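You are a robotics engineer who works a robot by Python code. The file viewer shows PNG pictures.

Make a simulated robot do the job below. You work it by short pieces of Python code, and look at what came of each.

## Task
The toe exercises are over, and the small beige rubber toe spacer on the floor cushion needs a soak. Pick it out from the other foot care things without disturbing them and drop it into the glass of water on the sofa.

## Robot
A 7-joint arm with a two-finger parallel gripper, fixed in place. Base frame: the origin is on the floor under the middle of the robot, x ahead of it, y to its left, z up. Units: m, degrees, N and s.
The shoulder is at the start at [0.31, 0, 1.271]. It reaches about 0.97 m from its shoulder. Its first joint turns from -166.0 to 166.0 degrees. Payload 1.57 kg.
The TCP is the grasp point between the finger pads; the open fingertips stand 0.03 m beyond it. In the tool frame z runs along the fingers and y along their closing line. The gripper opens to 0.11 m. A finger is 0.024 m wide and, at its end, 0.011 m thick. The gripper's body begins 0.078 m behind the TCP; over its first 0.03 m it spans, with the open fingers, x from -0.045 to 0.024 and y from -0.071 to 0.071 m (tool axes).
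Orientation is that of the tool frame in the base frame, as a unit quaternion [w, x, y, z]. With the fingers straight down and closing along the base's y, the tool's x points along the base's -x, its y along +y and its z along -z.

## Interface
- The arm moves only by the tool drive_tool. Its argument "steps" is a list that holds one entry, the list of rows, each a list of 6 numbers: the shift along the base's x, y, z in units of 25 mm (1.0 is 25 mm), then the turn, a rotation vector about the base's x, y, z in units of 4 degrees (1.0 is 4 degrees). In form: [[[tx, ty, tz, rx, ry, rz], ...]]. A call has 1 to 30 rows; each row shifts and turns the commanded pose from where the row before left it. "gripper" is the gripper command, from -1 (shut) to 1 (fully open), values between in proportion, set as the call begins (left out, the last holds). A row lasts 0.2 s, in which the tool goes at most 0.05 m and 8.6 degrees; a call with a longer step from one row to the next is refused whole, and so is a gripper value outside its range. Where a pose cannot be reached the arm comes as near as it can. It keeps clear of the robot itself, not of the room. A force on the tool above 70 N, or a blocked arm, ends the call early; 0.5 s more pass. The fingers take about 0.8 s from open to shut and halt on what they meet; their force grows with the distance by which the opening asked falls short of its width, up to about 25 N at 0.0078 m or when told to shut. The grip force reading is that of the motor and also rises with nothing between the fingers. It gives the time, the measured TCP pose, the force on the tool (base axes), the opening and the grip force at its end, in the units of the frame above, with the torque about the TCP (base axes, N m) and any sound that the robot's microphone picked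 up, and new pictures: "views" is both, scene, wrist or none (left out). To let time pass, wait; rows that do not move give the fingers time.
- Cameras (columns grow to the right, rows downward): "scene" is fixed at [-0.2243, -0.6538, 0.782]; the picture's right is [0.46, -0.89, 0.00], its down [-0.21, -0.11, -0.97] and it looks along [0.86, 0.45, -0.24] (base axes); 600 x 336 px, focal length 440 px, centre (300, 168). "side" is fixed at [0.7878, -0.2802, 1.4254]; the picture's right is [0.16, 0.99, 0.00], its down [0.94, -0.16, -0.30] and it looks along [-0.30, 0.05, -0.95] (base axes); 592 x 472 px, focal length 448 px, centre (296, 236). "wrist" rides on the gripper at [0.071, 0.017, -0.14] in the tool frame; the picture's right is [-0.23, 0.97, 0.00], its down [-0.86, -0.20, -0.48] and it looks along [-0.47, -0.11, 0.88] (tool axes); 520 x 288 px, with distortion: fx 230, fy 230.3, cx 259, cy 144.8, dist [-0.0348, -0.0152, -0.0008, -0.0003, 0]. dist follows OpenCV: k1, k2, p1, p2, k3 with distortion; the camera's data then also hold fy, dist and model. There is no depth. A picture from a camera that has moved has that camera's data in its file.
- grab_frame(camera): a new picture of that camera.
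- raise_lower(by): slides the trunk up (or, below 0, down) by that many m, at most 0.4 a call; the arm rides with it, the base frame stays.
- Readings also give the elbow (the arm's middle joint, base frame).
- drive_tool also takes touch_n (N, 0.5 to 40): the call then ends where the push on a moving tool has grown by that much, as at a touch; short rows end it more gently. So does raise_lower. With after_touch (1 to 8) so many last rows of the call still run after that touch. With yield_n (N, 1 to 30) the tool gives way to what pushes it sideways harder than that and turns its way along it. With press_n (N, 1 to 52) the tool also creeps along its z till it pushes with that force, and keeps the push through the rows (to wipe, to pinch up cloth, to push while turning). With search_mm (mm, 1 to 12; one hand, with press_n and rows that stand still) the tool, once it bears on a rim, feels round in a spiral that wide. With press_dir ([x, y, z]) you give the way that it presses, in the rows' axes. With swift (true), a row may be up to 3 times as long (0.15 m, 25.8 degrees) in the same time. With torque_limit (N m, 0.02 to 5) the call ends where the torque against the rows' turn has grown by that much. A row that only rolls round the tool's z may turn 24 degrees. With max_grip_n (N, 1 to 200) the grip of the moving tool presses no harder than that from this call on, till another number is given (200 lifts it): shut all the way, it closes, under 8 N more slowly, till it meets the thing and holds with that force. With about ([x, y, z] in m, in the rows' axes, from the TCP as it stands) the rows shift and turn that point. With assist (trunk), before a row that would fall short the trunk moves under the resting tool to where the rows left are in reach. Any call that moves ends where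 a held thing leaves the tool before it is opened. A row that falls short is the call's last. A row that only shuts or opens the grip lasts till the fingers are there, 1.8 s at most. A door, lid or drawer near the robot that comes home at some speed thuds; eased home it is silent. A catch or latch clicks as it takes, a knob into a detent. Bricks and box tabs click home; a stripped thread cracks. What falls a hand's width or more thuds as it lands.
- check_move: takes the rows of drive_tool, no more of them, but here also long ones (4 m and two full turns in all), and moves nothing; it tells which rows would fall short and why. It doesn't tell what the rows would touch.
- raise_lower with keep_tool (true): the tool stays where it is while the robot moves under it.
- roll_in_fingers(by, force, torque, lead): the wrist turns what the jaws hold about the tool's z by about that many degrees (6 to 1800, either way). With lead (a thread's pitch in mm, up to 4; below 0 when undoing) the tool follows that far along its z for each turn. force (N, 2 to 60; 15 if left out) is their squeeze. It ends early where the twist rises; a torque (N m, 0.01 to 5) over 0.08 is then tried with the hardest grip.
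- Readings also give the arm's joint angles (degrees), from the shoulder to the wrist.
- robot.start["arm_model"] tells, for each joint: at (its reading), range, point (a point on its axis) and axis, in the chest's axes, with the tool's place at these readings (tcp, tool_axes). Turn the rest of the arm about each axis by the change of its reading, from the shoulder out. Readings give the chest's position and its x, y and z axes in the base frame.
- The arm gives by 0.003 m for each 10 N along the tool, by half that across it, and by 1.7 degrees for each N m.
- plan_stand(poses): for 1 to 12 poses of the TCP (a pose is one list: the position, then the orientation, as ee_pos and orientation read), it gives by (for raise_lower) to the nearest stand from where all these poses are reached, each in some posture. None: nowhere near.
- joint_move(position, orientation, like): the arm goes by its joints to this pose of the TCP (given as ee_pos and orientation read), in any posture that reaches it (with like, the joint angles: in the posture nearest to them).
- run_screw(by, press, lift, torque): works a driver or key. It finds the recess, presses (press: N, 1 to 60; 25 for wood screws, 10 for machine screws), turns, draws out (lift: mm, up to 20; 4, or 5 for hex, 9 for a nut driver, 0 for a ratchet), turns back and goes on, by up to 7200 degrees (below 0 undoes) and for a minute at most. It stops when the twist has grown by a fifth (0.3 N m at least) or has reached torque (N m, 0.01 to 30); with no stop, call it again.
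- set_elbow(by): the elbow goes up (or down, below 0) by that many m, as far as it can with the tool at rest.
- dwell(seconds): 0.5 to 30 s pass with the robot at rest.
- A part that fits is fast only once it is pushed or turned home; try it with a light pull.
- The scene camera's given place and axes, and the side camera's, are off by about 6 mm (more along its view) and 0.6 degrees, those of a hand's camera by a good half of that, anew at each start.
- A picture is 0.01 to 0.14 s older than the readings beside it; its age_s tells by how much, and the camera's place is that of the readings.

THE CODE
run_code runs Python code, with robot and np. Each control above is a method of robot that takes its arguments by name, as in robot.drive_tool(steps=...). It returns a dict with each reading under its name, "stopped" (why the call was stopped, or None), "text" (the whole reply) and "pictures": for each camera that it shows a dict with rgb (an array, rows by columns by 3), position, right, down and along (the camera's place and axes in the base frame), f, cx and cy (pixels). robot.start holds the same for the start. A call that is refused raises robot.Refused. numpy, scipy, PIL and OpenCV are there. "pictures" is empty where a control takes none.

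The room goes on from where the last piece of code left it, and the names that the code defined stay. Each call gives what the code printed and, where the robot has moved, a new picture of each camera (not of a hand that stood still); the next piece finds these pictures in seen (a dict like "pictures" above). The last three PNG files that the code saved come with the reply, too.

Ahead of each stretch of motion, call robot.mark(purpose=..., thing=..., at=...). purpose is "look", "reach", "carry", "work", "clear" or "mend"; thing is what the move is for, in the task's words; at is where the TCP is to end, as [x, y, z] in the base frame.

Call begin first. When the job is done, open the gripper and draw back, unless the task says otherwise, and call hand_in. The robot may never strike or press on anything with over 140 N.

Request:
begin()

```text
The code runs in /workdir/runs/start0.
clock: 0.0
ee_pos: [0.407, 0.1962, 0.7599]
orientation: [0.001, -0.001, 1.0, 0.001]
ft_force: [0.8, 0.3, 0.0]
wrist_torque: [0.02, 0.02, 0.02]
width: 0.11
grasp_force: 0.0
joint angles: [-67.6, -22.1, 2.9, 134.9, 1.1, -112.7, 65.2]
elbow: [0.2662, -0.0997, 0.9026]
trunk travel left (down, up): [-0.446, 0.164]
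chest position: [0.3091, 0.0, 1.2755]
chest axes: [[1.0, 0.0002, -0.0003], [-0.0002, 1.0, -0.0002], [0.0003, 0.0002, 1.0]]
at 0 s; pictures: scene, wrist, side
```

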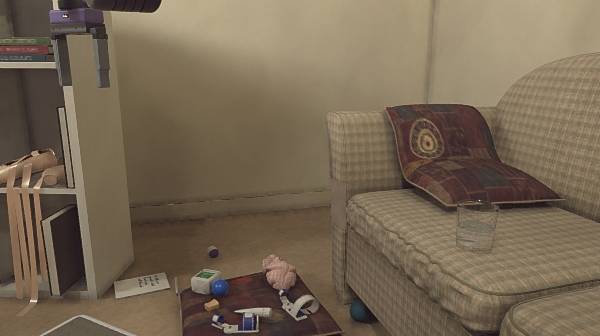

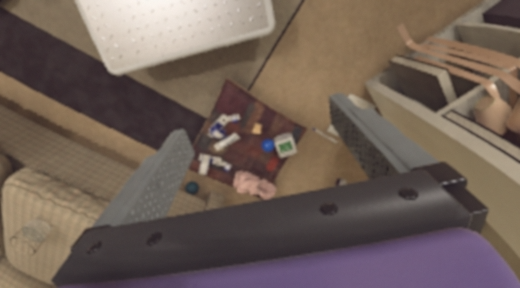

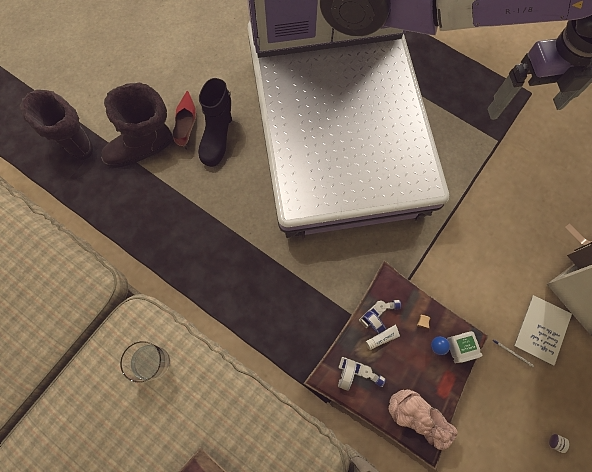

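```python
from PIL import Image
import cv2
S=robot.start
print(S.keys())
for k,v in S['pictures'].items():
    print(k,{a:b for a,b in v.items() if a!='rgb'})
print(S['arm_model'])
def crop(p,box,sc,name):
    im=Image.fromarray(np.asarray(p['rgb']).astype(np.uint8)).crop(box)
    im=im.resize((im.width*sc,im.height*sc),Image.BICUBIC); im.save(name)
P=S['pictures']
crop(P['side'],(340,280,500,420),7,'a.png')
crop(P['scene'],(170,245,350,336),6,'b.png')
crop(P['wrist'],(190,80,320,210),7,'c.png')
```

```text
dict_keys(['stopped', 'text', 'clock', 'ee_pos', 'orientation', 'ft_force', 'wrist_torque', 'width', 'grasp_force', 'joint angles', 'elbow', 'trunk travel left (down, up)', 'chest position', 'chest axes', 'pictures', 'arm_model'])
scene {'position': array([-0.2243, -0.6538,  0.782 ]), 'right': array([ 0.4621, -0.8868,  0.    ]), 'down': array([-0.2136, -0.1113, -0.9706]), 'along': array([ 0.8607,  0.4485, -0.2408]), 'f': 439.9, 'cx': 300.0, 'cy': 168.0, 'age_s': 0.111}
wrist {'position': array([0.3367, 0.2115, 0.9017]), 'right': array([2.241e-01, 9.745e-01, 3.000e-04]), 'down': array([ 0.8551, -0.1968,  0.4795]), 'along': array([ 0.4675, -0.1072, -0.8775]), 'f': 230.0, 'cx': 259.0, 'cy': 144.8, 'fy': 230.3, 'dist': array([-0.0348, -0.0152, -0.0008, -0.0003,  0.    ]), 'model': 'radial', 'age_s': 0.113}
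side {'position': array([ 0.7878, -0.2802,  1.4254]), 'right': array([0.1637, 0.9865, 0.    ]), 'down': array([ 0.9412, -0.1562, -0.2996]), 'along': array([-0.2956,  0.0491, -0.9541]), 'f': 448.5, 'cx': 296.0, 'cy': 236.0, 'age_s': 0.122}
{'at': [-67.58, -22.1, 2.93, 134.87, 1.14, -112.74, 65.17], 'range': [[-164.0, 164.0], [-84.0, 124.0], [-147.0, 147.0], [2.0, 147.0], [-164.0, 164.0], [-115.0, 115.0], [-172.0, 172.0]], 'point': [[-0.0004, -0.0003, 0.0948], [-0.0003, -0.0003, -0.0052], [-0.0167, -0.0401, -0.1112], [-0.0398, -0.1011, -0.373], [0.0088, 0.0026, -0.3661], [0.0973, 0.1954, -0.2769], [0.0974, 0.1954, -0.3469]], 'axis': [[0.0003, 0.0002, -1.0], [0.9244, -0.3813, 0.0001], [-0.1432, -0.3475, -0.9267], [0.9052, -0.4246, 0.0194], [0.3847, 0.8377, 0.3877], [0.9086, -0.4177, 0.001], [0.0014, 0.0007, -1.0]], 'slides': [False, False, False, False, False, False, False], 'tcp': [0.0976, 0.1956, -0.5199], 'tool_axes': [[-1.0, -0.0024, -0.0014], [-0.0024, 1.0, 0.0007], [0.0014, 0.0007, -1.0]]}
at 0 s; pictures: a.png, b.png, c.png
```

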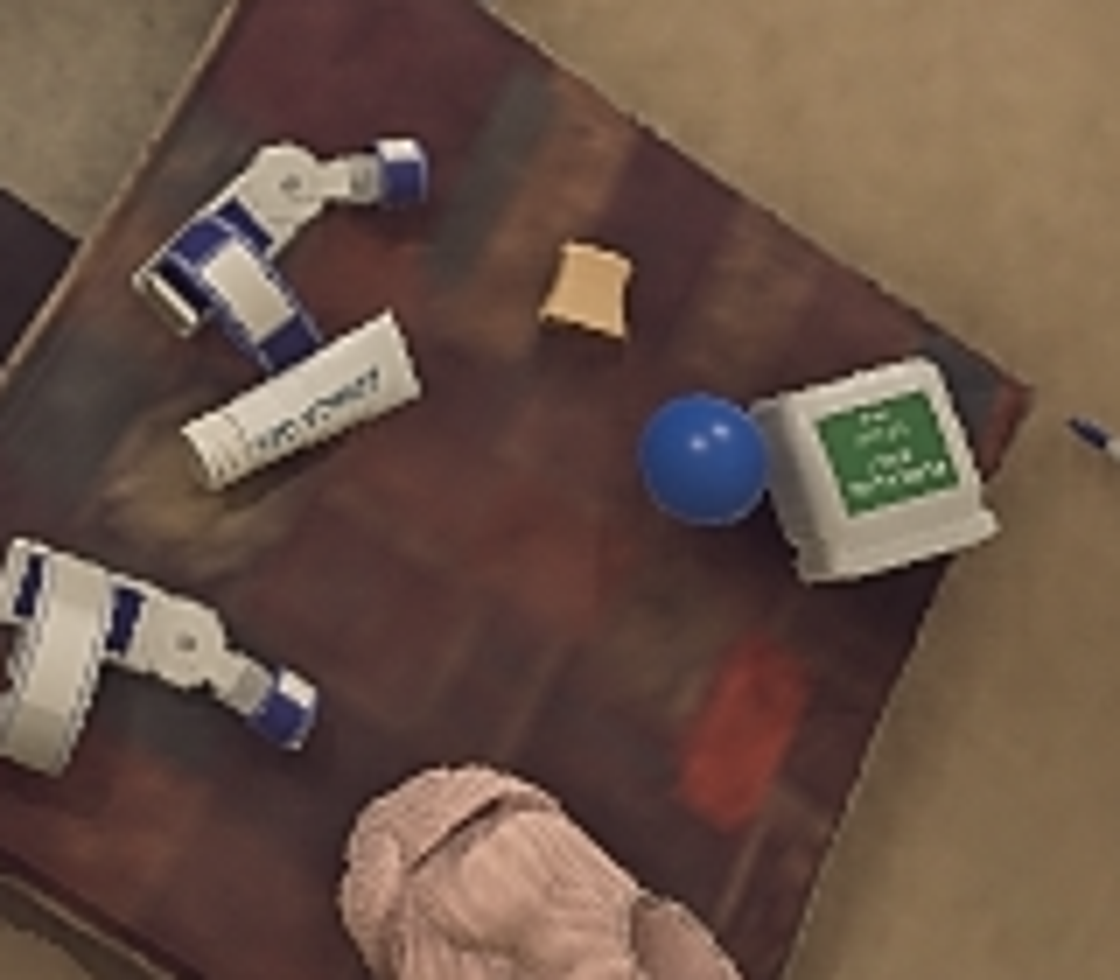

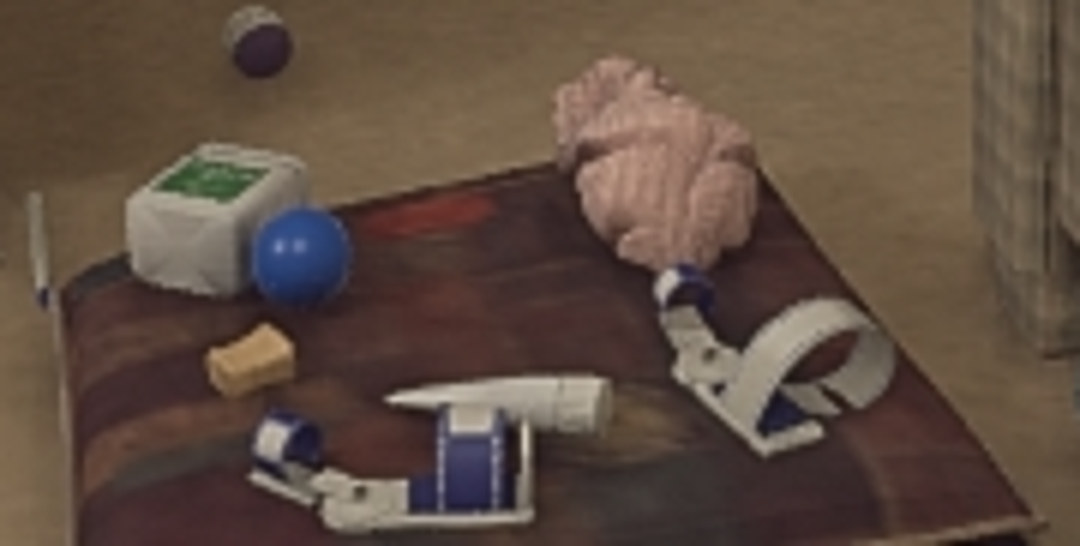

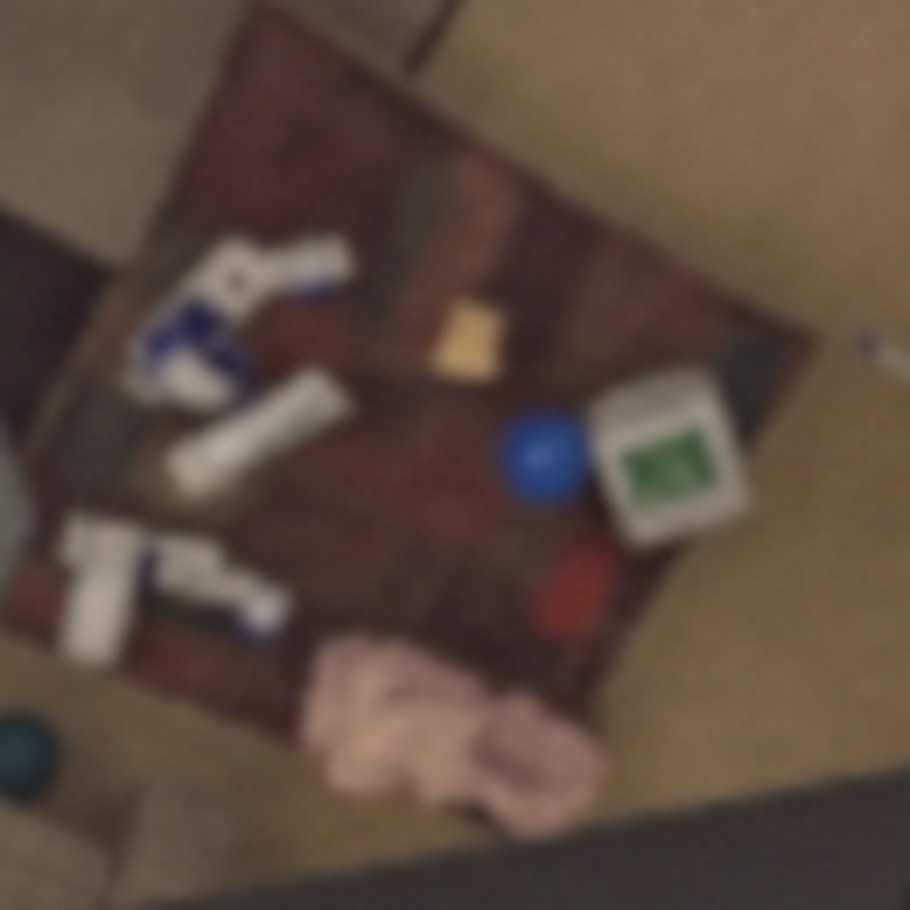

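```python
def ray(p,u,v):
    if 'dist' in p:
        K=np.array([[p['f'],0,p['cx']],[0,p['fy'],p['cy']],[0,0,1]])
        x,y=cv2.undistortPoints(np.array([[[u,v]]],float),K,np.array(p['dist'])).ravel()
    else:
        x=(u-p['cx'])/p['f'];y=(v-p['cy'])/p['f']
    d=p['along']+x*p['right']+y*p['down']
    return np.array(p['position']),d/np.linalg.norm(d)
def proj(p,X):
    d=np.array(X)-p['position']; c=np.array([d@p['right'],d@p['down'],d@p['along']])
    if 'dist' in p:
        K=np.array([[p['f'],0,p['cx']],[0,p['fy'],p['cy']],[0,0,1]])
        return cv2.projectPoints(c[None],np.zeros(3),np.zeros(3),K,np.array(p['dist']))[0].ravel()
    return np.array([p['cx']+p['f']*c[0]/c[2],p['cy']+p['f']*c[1]/c[2]])
def tri(*rs):
    A=np.zeros((3,3));b=np.zeros(3)
    for o,d in rs:
        M=np.eye(3)-np.outer(d,d);A+=M;b+=M@o
    X=np.linalg.solve(A,b)
    return X,[round(float(np.linalg.norm(np.cross(X-o,d))),4) for o,d in rs]
def atz(r,z):
    o,d=r;return o+d*(z-o[2])/d[2]
np.set_printoptions(precision=4,suppress=True)
a=lambda x,y:ray(P['side'],340+x/7,280+y/7)
b=lambda x,y:ray(P['scene'],170+x/6,245+y/6)
c=lambda x,y:ray(P['wrist'],190+x/7,80+y/7)
for n,(pa,pb,pc) in dict(sp=((587,290),(252,358),(470,342)),ball=((704,459),(302,257),(546,458)),hinge=((291,184),(359,493),(236,279)),hinge2=((186,642),(709,355),(195,565)),label=((887,452),(213,179),(668,470))).items():
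    print(n,tri(a(*pa),b(*pb),c(*pc)),tri(a(*pa),b(*pb)))
crop(P['side'],(105,325,185,400),12,'a.png')
crop(P['scene'],(440,185,520,265),12,'b.png')
crop(P['wrist'],(0,200,80,270),10,'c.png')
```

```text
sp (array([0.6982, 0.1206, 0.0747]), [0.0035, 0.0044, 0.007]) (array([0.6949, 0.1215, 0.0717]), [0.0007, 0.0007])
ball (array([0.7744, 0.1479, 0.0858]), [0.0035, 0.0046, 0.0071]) (array([0.7714, 0.149 , 0.0822]), [0.0009, 0.0009])
hinge (array([0.6324, 0.0054, 0.0743]), [0.0028, 0.0055, 0.0074]) (array([0.6296, 0.0079, 0.0697]), [0.0002, 0.0002])
hinge2 (array([ 0.8092, -0.077 ,  0.0713]), [0.0021, 0.0037, 0.0053]) (array([ 0.8073, -0.0762,  0.0682]), [0.0, 0.0])
label (array([0.7845, 0.2146, 0.1098]), [0.0037, 0.0043, 0.0068]) (array([0.7815, 0.2154, 0.1065]), [0.0014, 0.0014])
at 0 s; pictures: a.png, b.png, c.png
```

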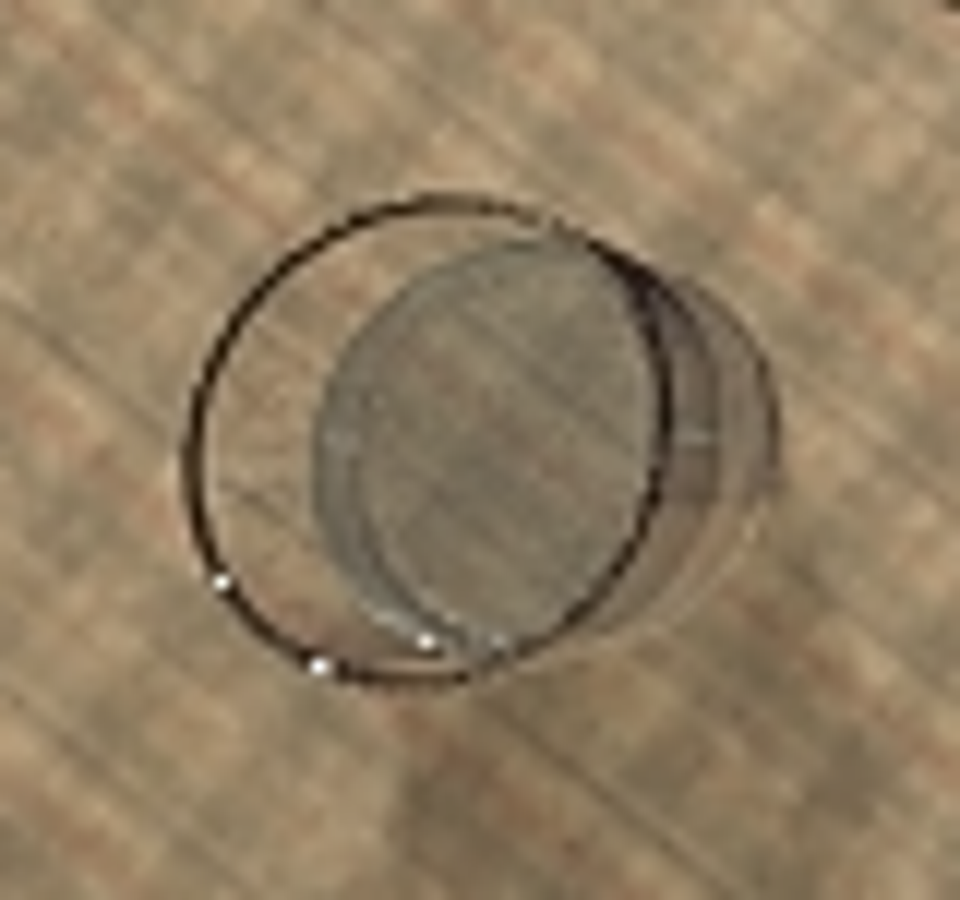

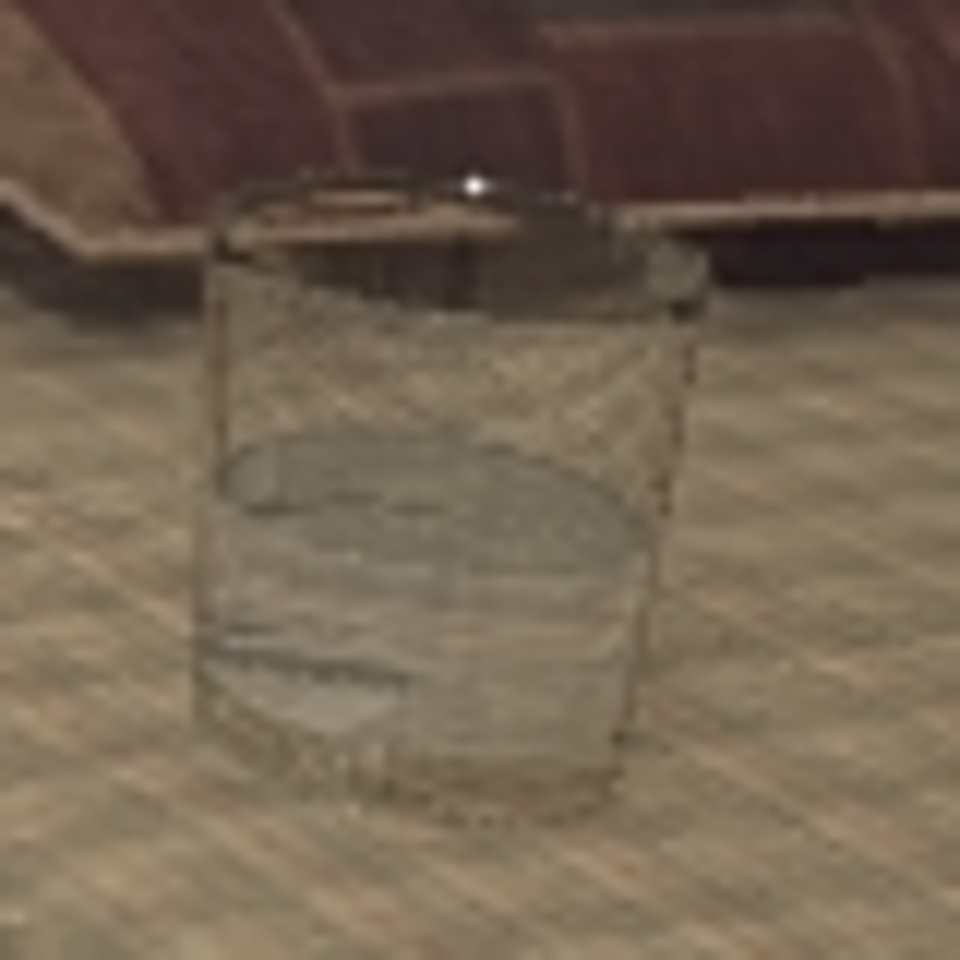

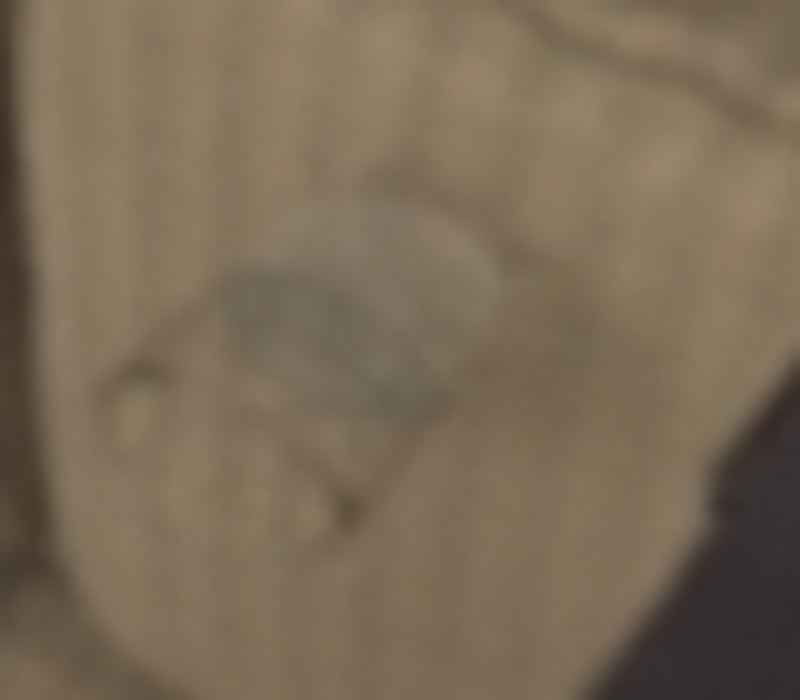

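```python
a2=lambda x,y:ray(P['side'],105+x/12,325+y/12)
b2=lambda x,y:ray(P['scene'],440+x/12,185+y/12)
c2=lambda x,y:ray(P['wrist'],x/10,200+y/10)
print('rim',tri(a2(428,442),b2(457,250)),tri(a2(428,442),b2(457,250),c2(228,460)))
print('water',tri(a2(515,445),b2(435,503)),tri(a2(515,445),b2(435,503),c2(328,345)))
print('bottom',tri(a2(580,448),b2(405,745)))
G,_=tri(a2(428,442),b2(457,250))
print([atz(a2(*q),G[2]) for q in [(190,460),(665,425),(440,202),(410,682)]])
crop(P['side'],(410,308,440,336),32,'a.png')
crop(P['scene'],(197,292,227,318),32,'b.png')
```

```text
rim (array([ 0.708 , -0.5825,  0.4887]), [0.0012, 0.0012]) (array([ 0.7136, -0.5815,  0.4967]), [0.0047, 0.0097, 0.0118])
water (array([ 0.7072, -0.5828,  0.4427]), [0.0007, 0.0007]) (array([ 0.7126, -0.5821,  0.4515]), [0.0048, 0.0103, 0.0128])
bottom (array([ 0.7058, -0.5834,  0.3983]), [0.0021, 0.0021])
[array([ 0.7046, -0.6232,  0.4887]), array([ 0.7119, -0.5443,  0.4887]), array([ 0.6691, -0.5793,  0.4887]), array([ 0.7461, -0.589 ,  0.4887])]
at 0 s; pictures: a.png, b.png
```

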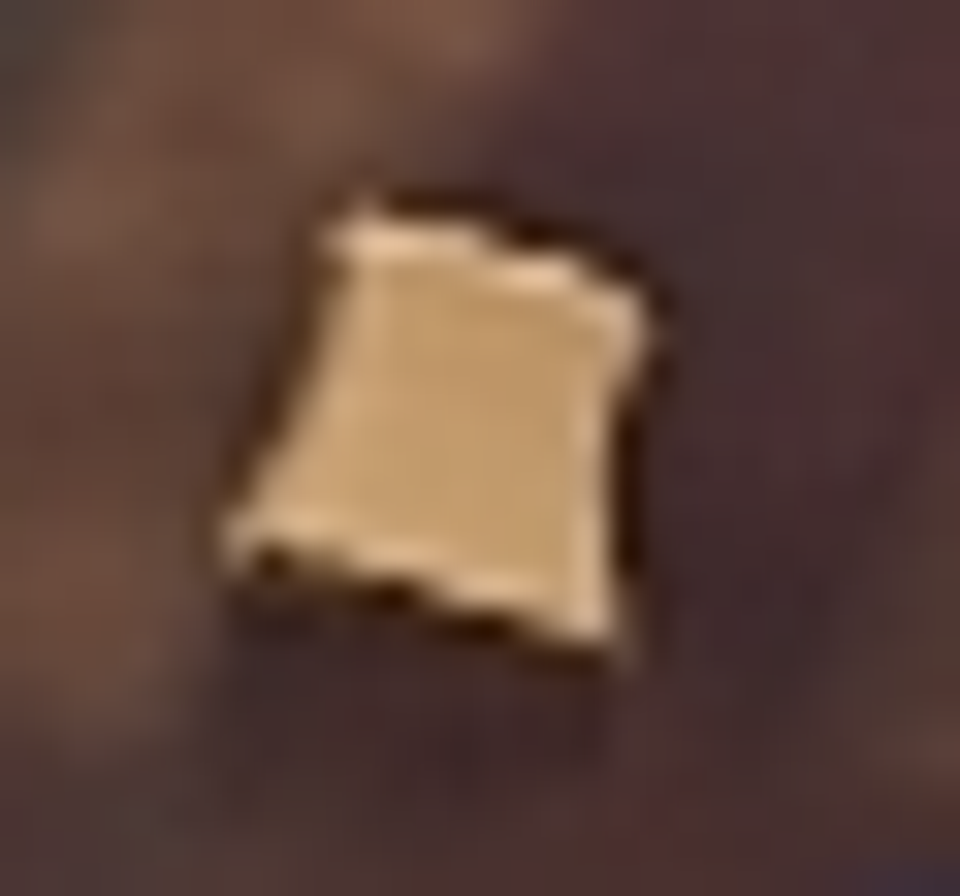

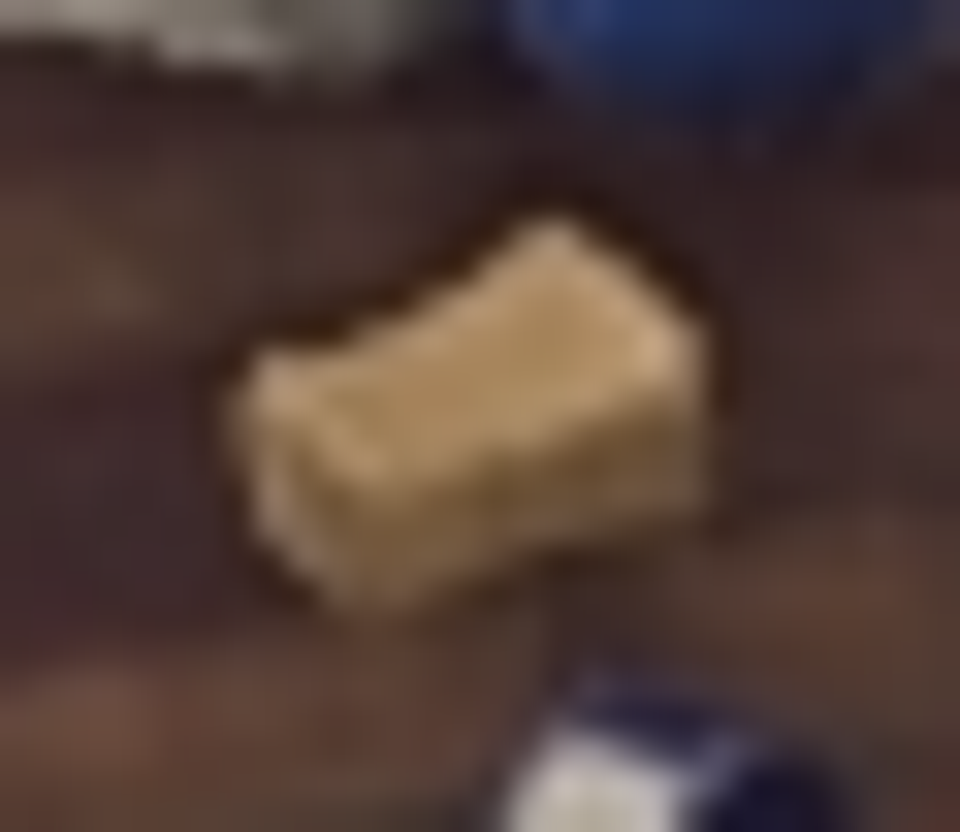

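```python
a3=lambda x,y:ray(P['side'],410+x/32,308+y/32)
b3=lambda x,y:ray(P['scene'],197+x/32,292+y/32)
for pa,pb in [((345,215),(370,485)),((655,300),(245,365)),((615,650),(555,215)),((220,545),(700,340))]:
    print(tri(a3(*pa),b3(*pb)),atz(a3(*pa),0.078))
for n,q,z in [('ring',(425,175),0.09),('tube1',(388,312),0.08),('tube2',(420,393),0.08),('box',(755,405),.09),('box2',(930,360),.1)]: print(n,atz(a(*q),z))
from scipy.spatial.transform import Rotation as R
def Rq(q): return R.from_quat([q[1],q[2],q[3],q[0]])
def qR(r): x=r.as_quat(); return [x[3],x[0],x[1],x[2]]
R0=Rq([0,0,1,0])
def ori(yaw): return R.from_euler('z',yaw,degrees=True)*R0
for yaw in [-25,-115,65]:
    print(yaw,robot.plan_stand(poses=[[0.695,0.12,0.09]+qR(ori(yaw))]))
    print(yaw,robot.plan_stand(poses=[[0.695,0.12,0.09]+qR(ori(yaw)),[0.708,-0.582,0.53]+qR(ori(yaw-45)),[0.708,-0.582,0.63]+qR(ori(yaw-45))]))
```

```text
(array([0.6741, 0.1166, 0.0759]), [0.0002, 0.0002]) [0.6742 0.1162 0.078 ]
(array([0.6869, 0.1429, 0.0743]), [0.0011, 0.0011]) [0.6866 0.1427 0.078 ]
(array([0.7175, 0.1304, 0.0772]), [0.0009, 0.0009]) [0.7172 0.131  0.078 ]
(array([0.7013, 0.0978, 0.0811]), [0.0015, 0.0015]) [0.7019 0.0973 0.078 ]
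ring [0.6375 0.0608 0.09  ]
tube1 [0.6903 0.0344 0.08  ]
tube2 [0.7252 0.04   0.08  ]
box [0.7533 0.174  0.09  ]
box2 [0.7477 0.247  0.1   ]
-25 {'stopped': None, 'text': 'by: -0.4', 'by': -0.4, 'pictures': {}}
-25 {'stopped': None, 'text': 'by: None', 'by': None, 'pictures': {}}
-115 {'stopped': None, 'text': 'by: -0.4', 'by': -0.4, 'pictures': {}}
-115 {'stopped': None, 'text': 'by: None', 'by': None, 'pictures': {}}
65 {'stopped': None, 'text': 'by: -0.4', 'by': -0.4, 'pictures': {}}
65 {'stopped': None, 'text': 'by: None', 'by': None, 'pictures': {}}
at 0 s; pictures: scene, wrist, side
```

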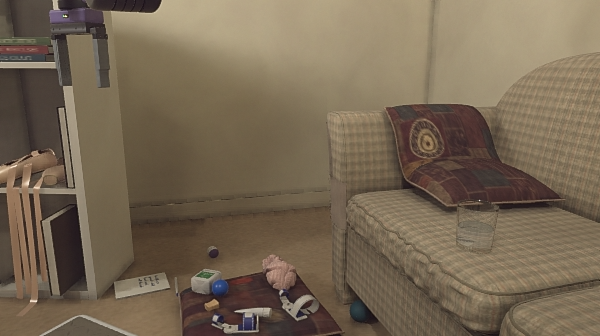

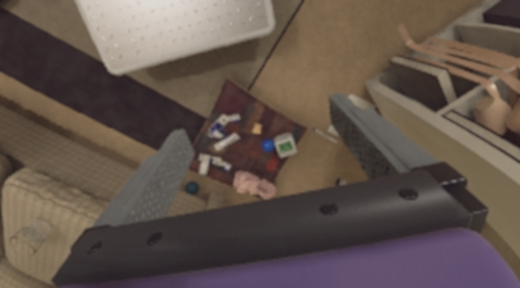

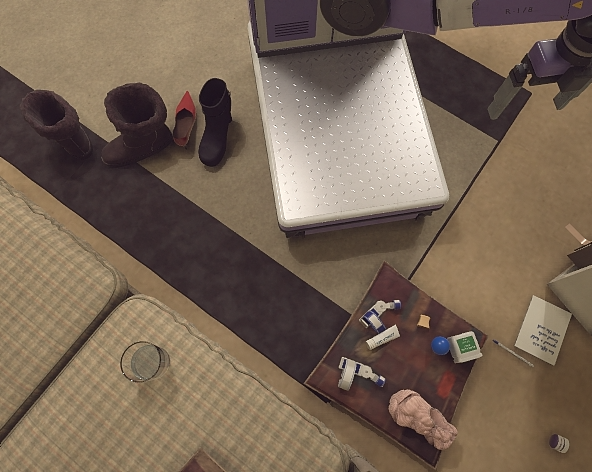

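```python
sd=lambda u,v:ray(P['side'],u,v); sc=lambda u,v:ray(P['scene'],u,v); wr=lambda u,v:ray(P['wrist'],u,v)
print('platform',tri(sd(445,203),sc(78,316),wr(272,32)),tri(sd(283,226),wr(113,73)))
print('shelf',atz(sc(97,298),0),atz(sc(133,262),0),atz(sd(549,285),0),atz(wr(368,84),0))
print('sofa arm',atz(sc(333,290),0),atz(sc(345,304),0))
az=np.degrees(np.arctan2(-0.582,0.708-0.31));print(az)
def ori2(yaw,tilt,az):
    ax=np.array([np.sin(np.radians(az)),-np.cos(np.radians(az)),0])
    return R.from_rotvec(ax*np.radians(tilt))*ori(yaw)
print(ori2(-56,10,az).as_matrix())
for tilt in [0,5,10,15]:
  for z in [0.53,0.6]:
    print(tilt,z,robot.plan_stand(poses=[[0.708,-0.582,z]+qR(ori2(-56,tilt,az))])['by'],robot.plan_stand(poses=[[0.695,0.12,0.085]+qR(ori(-26)),[0.708,-0.582,z]+qR(ori2(-56,tilt,az))])['by'])
crop(P['scene'],(30,0,170,110),7,'a.png')
crop(P['side'],(470,0,592,130),7,'b.png')
```

```text
platform (array([0.3692, 0.2437, 0.1815]), [0.0062, 0.0111, 0.0056]) (array([ 0.3714, -0.2494,  0.1992]), [0.0006, 0.0006])
shelf [0.6417 0.5687 0.    ] [0.8917 0.6746 0.    ] [0.6427 0.5699 0.    ] [0.6477 0.5817 0.    ]
sofa arm [ 1.0578 -0.1154  0.    ] [ 0.993  -0.1863  0.    ]
-55.63377449211209
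[[-0.5506  0.829   0.098 ]
 [ 0.8165  0.5593 -0.1433]
 [-0.1736  0.0011 -0.9848]]
0 0.53 None None
0 0.6 None None
5 0.53 None None
5 0.6 -0.4 -0.4
10 0.53 -0.4 -0.4
10 0.6 -0.4 -0.4
15 0.53 -0.4 -0.4
15 0.6 -0.4 -0.4
at 0 s; pictures: scene, wrist, side, a.png, b.png
```

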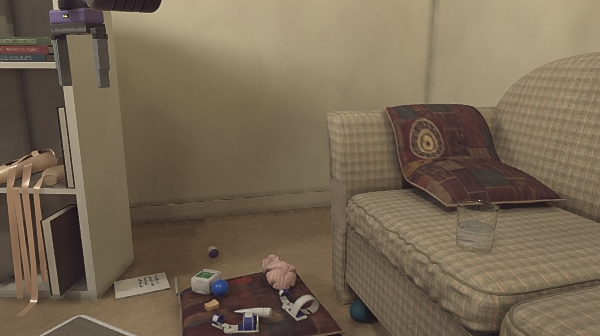

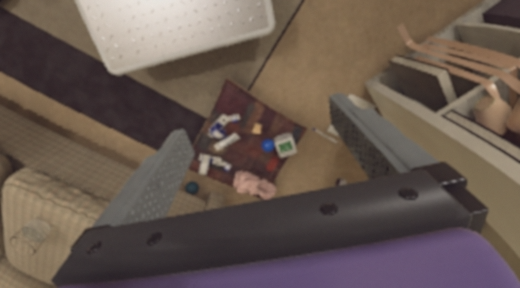

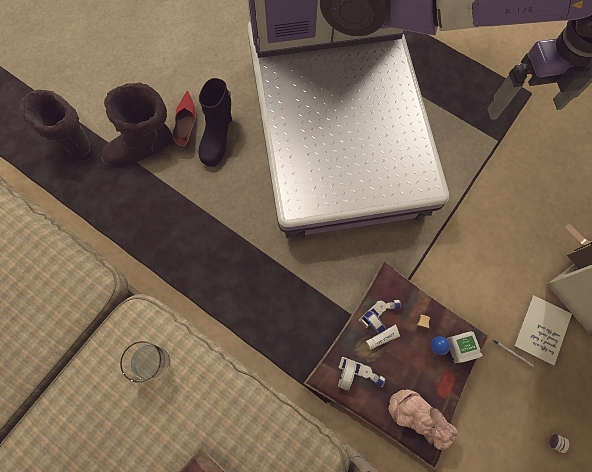

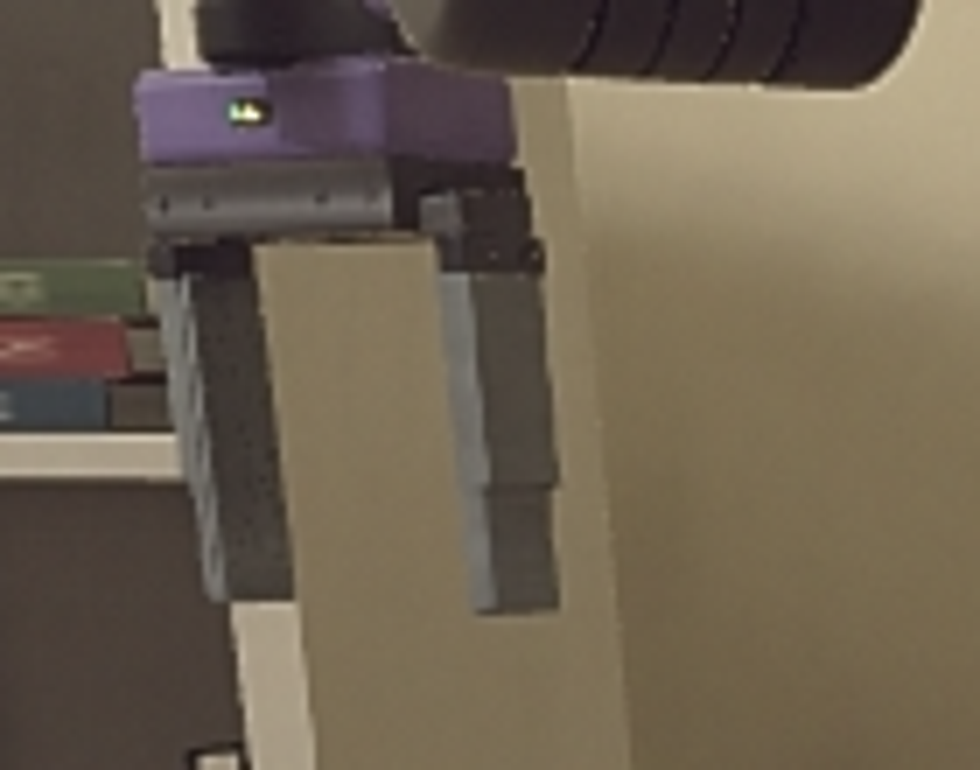

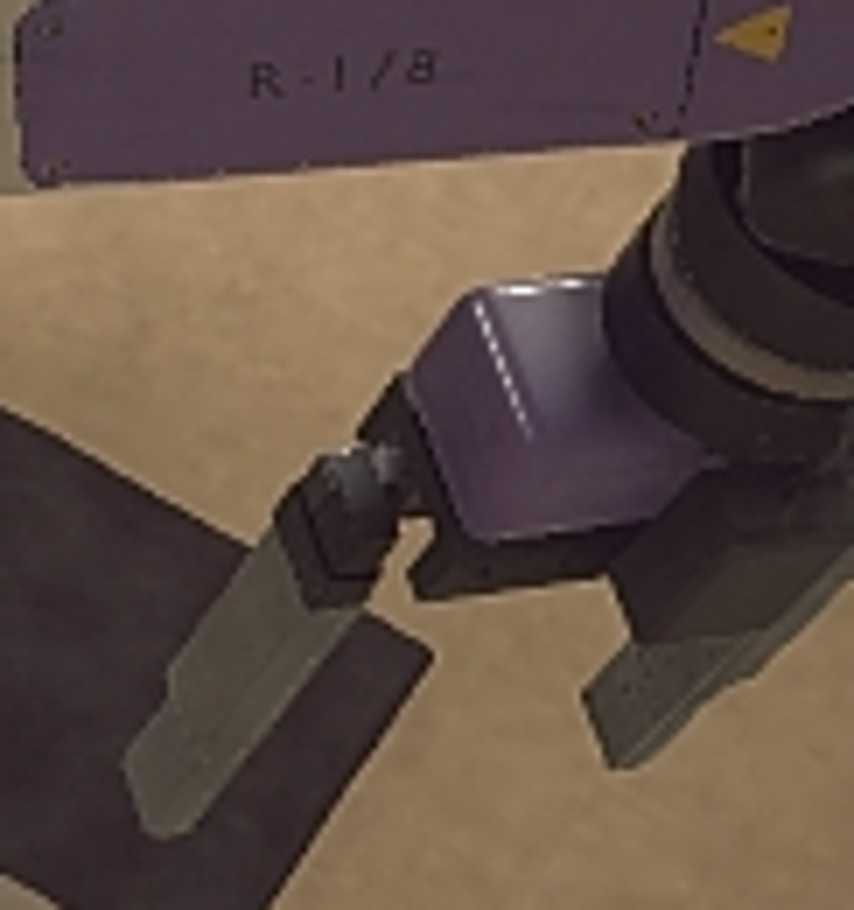

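```python
from scipy.spatial.transform import Slerp
def rows_from(ps,rs):
    out=[]
    for i in range(1,len(ps)):
        out.append([float(x) for x in np.r_[(ps[i]-ps[i-1])/0.025,np.degrees((rs[i]*rs[i-1].inv()).as_rotvec())/4]])
    return out
def bez(C,t):
    C=[np.array(c,float) for c in C]
    while len(C)>1: C=[(1-t)*C[i]+t*C[i+1] for i in range(len(C)-1)]
    return C[0]
def path(C,r0,r1,n):
    tt=np.linspace(0,1,400);pts=np.array([bez(C,t) for t in tt]);L=np.r_[0,np.cumsum(np.linalg.norm(np.diff(pts,axis=0),axis=1))];L/=L[-1]
    s=(1-np.cos(np.linspace(0,np.pi,n+1)))/2
    ps=[bez(C,np.interp(x,L,tt)) for x in s]
    sl=Slerp([0,1],R.concatenate([r0,r1]));rs=[sl(min(1,max(0,x))) for x in s]
    return rows_from(ps,rs),ps
hover=np.array([0.697,0.121,0.165])
robot.mark(purpose='reach',thing='beige rubber toe spacer',at=[0.697,0.121,0.095])
r=robot.raise_lower(by=-0.4);print(r['text'])
p0=np.array(r['ee_pos'])
rows,ps=path([p0,[0.68,0.125,0.33],hover],Rq(r['orientation']),ori(64),14)
print(np.array(rows));print(robot.check_move(steps=[rows])['text'])
```

```text
clock: 5.3
ee_pos: [0.4067, 0.1956, 0.3614]
orientation: [0.0, -0.001, 1.0, 0.001]
ft_force: [-0.1, -0.4, -0.4]
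wrist_torque: [0.0, 0.02, 0.02]
width: 0.11
grasp_force: 0.0
joint angles: [-67.6, -22.1, 2.9, 135.0, 1.1, -112.9, 65.2]
elbow: [0.2681, -0.1025, 0.5019]
trunk travel left (down, up): [-0.046, 0.564]
chest position: [0.31, 0.0014, 0.8761]
chest axes: [[1.0, 0.0, -0.0003], [0.0, 1.0, -0.0002], [0.0003, 0.0002, 1.0]]
[[ 0.1877 -0.0485 -0.0221 -0.0003 -0.0002  0.2002]
 [ 0.5531 -0.1429 -0.0708 -0.0009 -0.0006  0.5906]
 [ 0.8884 -0.2294 -0.1333 -0.0015 -0.001   0.9514]
 [ 1.1742 -0.3031 -0.2184 -0.002  -0.0013  1.2645]
 [ 1.3916 -0.3591 -0.3338 -0.0024 -0.0015  1.5141]
 [ 1.5214 -0.3923 -0.4855 -0.0027 -0.0017  1.6879]
 [ 1.5437 -0.3976 -0.6743 -0.0028 -0.0018  1.777 ]
 [ 1.4384 -0.3698 -0.8872 -0.0028 -0.0018  1.777 ]
 [ 1.1966 -0.3069 -1.082  -0.0027 -0.0017  1.6879]
 [ 0.8533 -0.2178 -1.1805 -0.0024 -0.0015  1.5141]
 [ 0.5041 -0.1277 -1.1152 -0.002  -0.0013  1.2645]
 [ 0.2433 -0.0608 -0.8919 -0.0015 -0.001   0.9514]
 [ 0.0938 -0.0229 -0.5673 -0.0009 -0.0006  0.5906]
 [ 0.0223 -0.0053 -0.1938 -0.0003 -0.0002  0.2002]]
every row is in reach
at 5 s; pictures: scene, wrist, side
```

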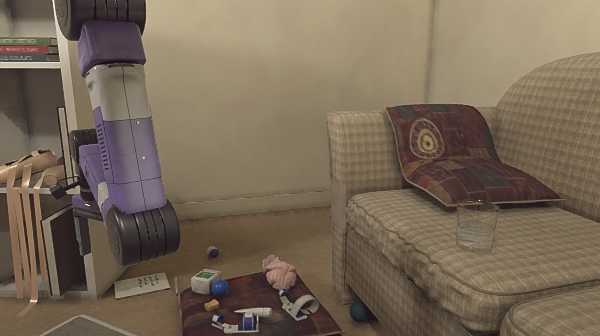

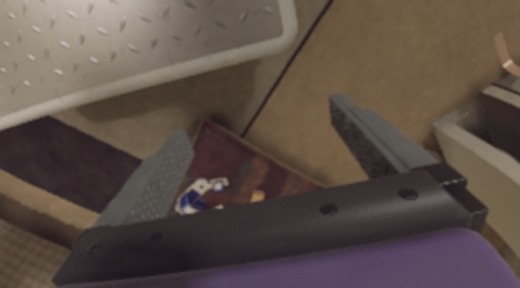

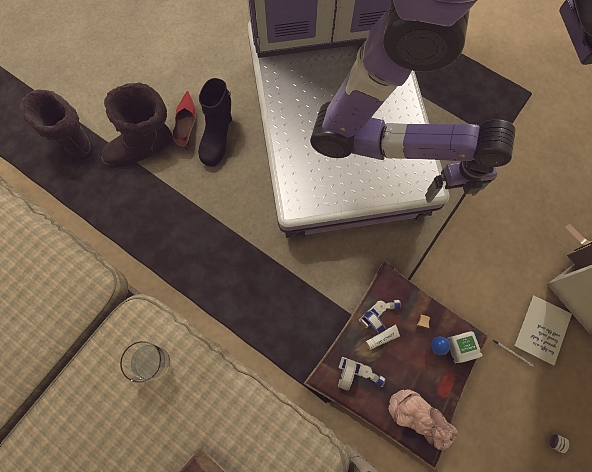

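```python
gw=lambda w:2*w/0.11-1
r=robot.drive_tool(steps=[rows],gripper=gw(0.058),views='both');print(r['text'])
W1=robot.grab_frame(camera='wrist')['pictures']['wrist']
SC1=robot.grab_frame(camera='scene')['pictures']['scene']
SD1=robot.grab_frame(camera='side')['pictures']['side']
crop(W1,(140,30,380,220),5,'a.png')
crop(SC1,(160,215,290,336),8,'b.png')
crop(SD1,(370,270,500,390),8,'c.png')
```

```text
clock: 8.4
ee_pos: [0.697, 0.1219, 0.1646]
orientation: [-0.001, -0.529, 0.848, 0.002]
ft_force: [-0.3, 0.2, 0.1]
wrist_torque: [0.0, 0.0, -0.01]
width: 0.0579
grasp_force: 0.1
joint angles: [-56.8, 8.5, 47.0, 74.5, -6.0, -80.5, -52.9]
elbow: [0.3809, 0.0556, 0.4963]
joints allow a turn about the tool's z of: [280.0, -120.0]
trunk travel left (down, up): [-0.046, 0.564]
chest position: [0.3102, 0.0015, 0.8759]
chest axes: [[1.0, 0.0, -0.0005], [0.0, 1.0, -0.0004], [0.0005, 0.0004, 1.0]]
at 8 s; pictures: scene, wrist, side, a.png, b.png, c.png
```

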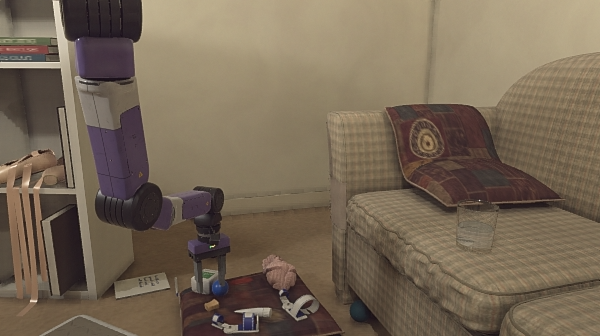

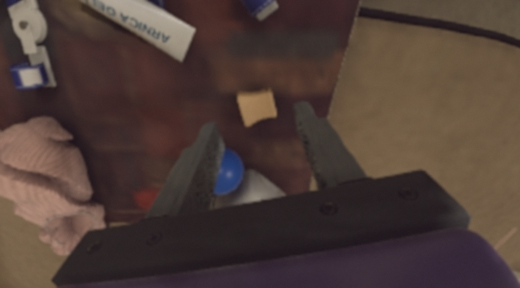

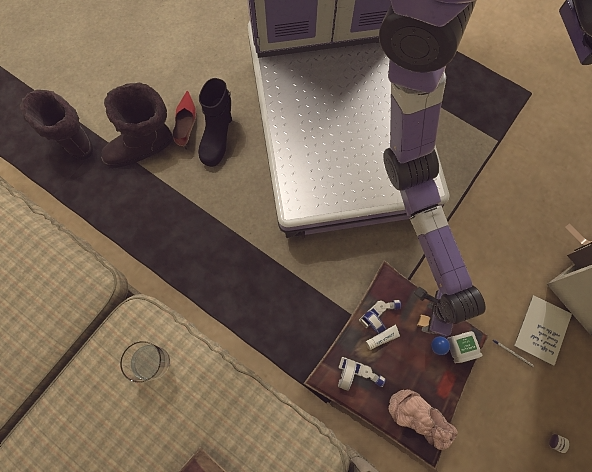

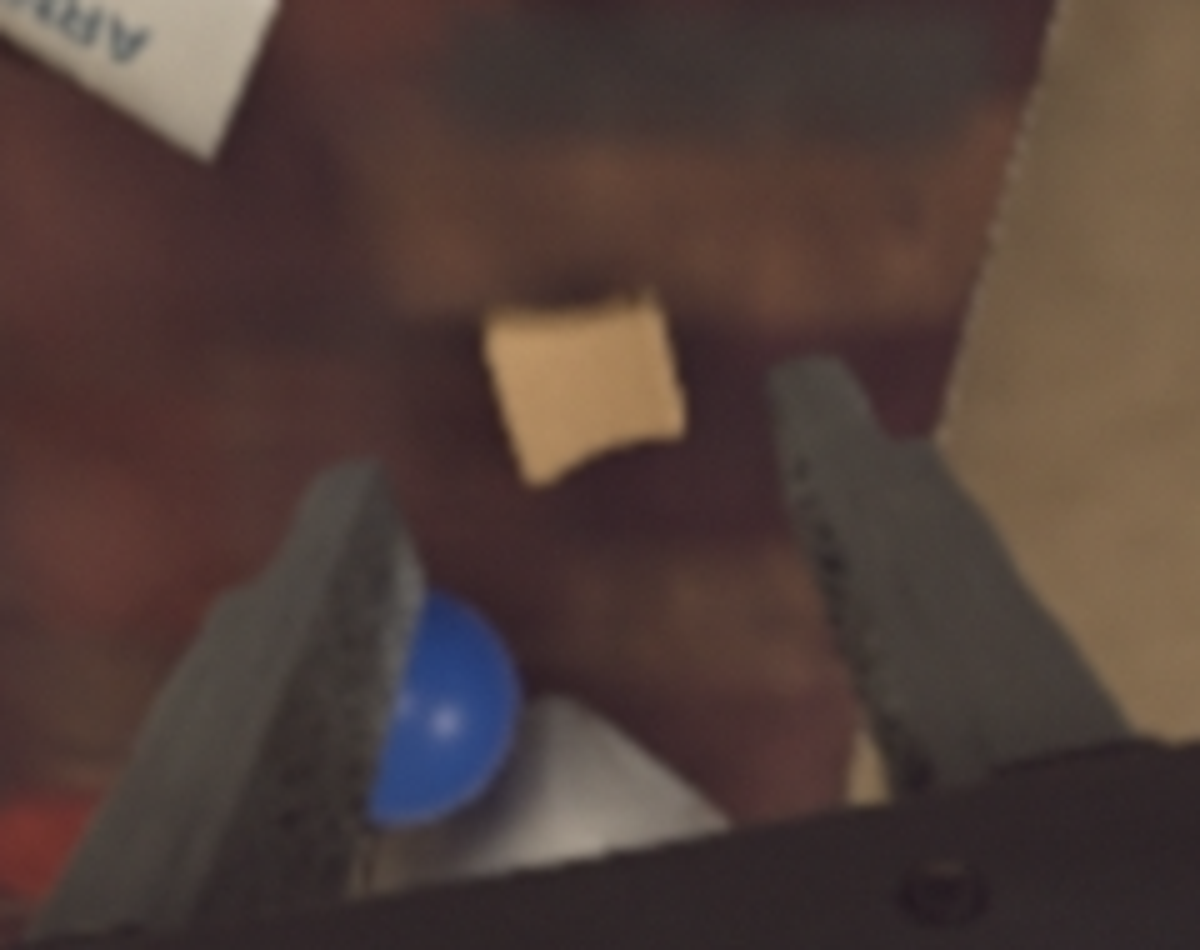

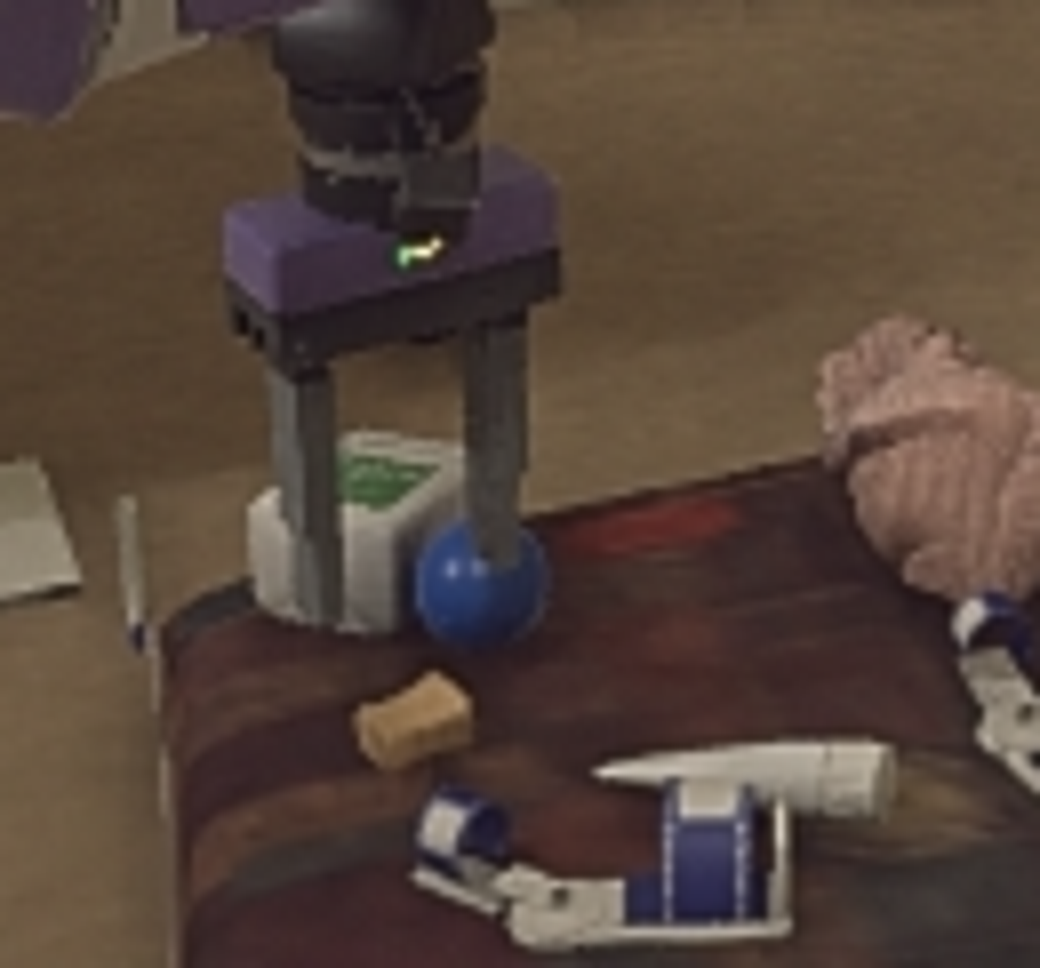

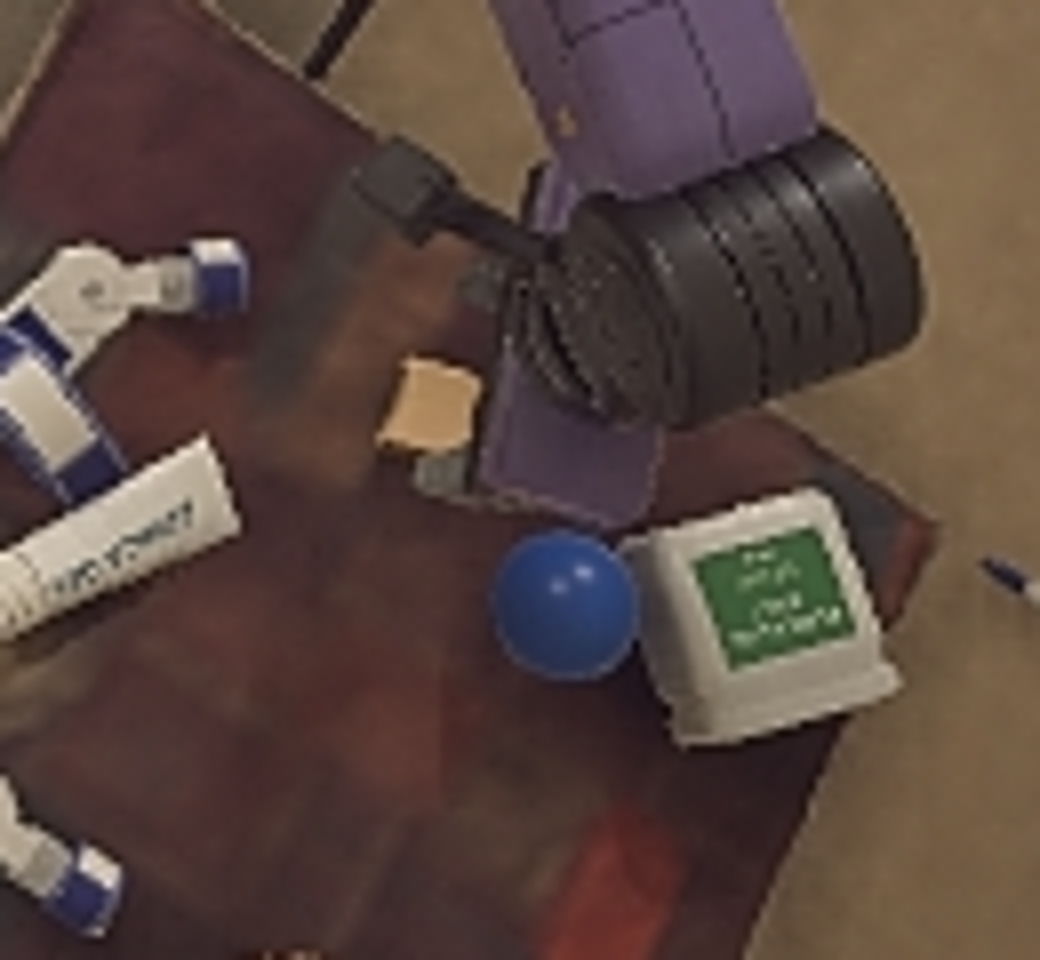

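```python
from PIL import ImageDraw
def overlay(p,box,s,name,r,extra=[]):
    im=Image.fromarray(np.asarray(p['rgb']).astype(np.uint8)).crop(box)
    im=im.resize((im.width*s,im.height*s),Image.BICUBIC).point(lambda x:min(255,int(255*(x/255)**0.7)));d=ImageDraw.Draw(im)
    T=np.array(r['ee_pos']);M=Rq(r['orientation']);w=r['width']/2
    for sg in(-1,1):
        q=[(proj(p,T+M.apply([x,sg*y,0.03]))-box[:2])*s for x,y in[(.012,w),(.012,w+.011),(-.012,w+.011),(-.012,w),(.012,w)]]
        d.line([tuple(x) for x in q],fill=(0,255,0))
    for L in extra:
        d.line([tuple((proj(p,X)-box[:2])*s) for X in L],fill=(255,0,0))
    im.save(name)
w1=lambda x,y:ray(W1,140+x/5,30+y/5)
cs=[]
for pa,pb,pw in [((345,215),(370,485),(655,305)),((655,300),(245,365),(687,437)),((615,650),(555,215),(531,490)),((220,545),(700,340),(483,322))]:
    t=tri(a3(*pa),b3(*pb),w1(*pw));cs.append(t[0])
    print(t,atz(w1(*pw),0.078))
overlay(W1,(180,70,340,170),7,'a.png',r,[cs+cs[:1]])
overlay(SC1,(185,265,240,320),18,'b.png',r,[cs+cs[:1]])
overlay(SD1,(405,292,450,340),20,'c.png',r,[cs+cs[:1]])
```

```text
(array([0.6773, 0.1192, 0.0745]), [0.0039, 0.0009, 0.0045]) [0.6808 0.1207 0.078 ]
(array([0.6898, 0.1455, 0.0736]), [0.0038, 0.002, 0.0047]) [0.6927 0.1472 0.078 ]
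(array([0.721 , 0.1327, 0.0772]), [0.0042, 0.0024, 0.0057]) [0.7261 0.1357 0.078 ]
(array([0.7045, 0.0996, 0.0804]), [0.0038, 0.0022, 0.0046]) [0.7096 0.1017 0.078 ]
at 8 s; pictures: a.png, b.png, c.png
```

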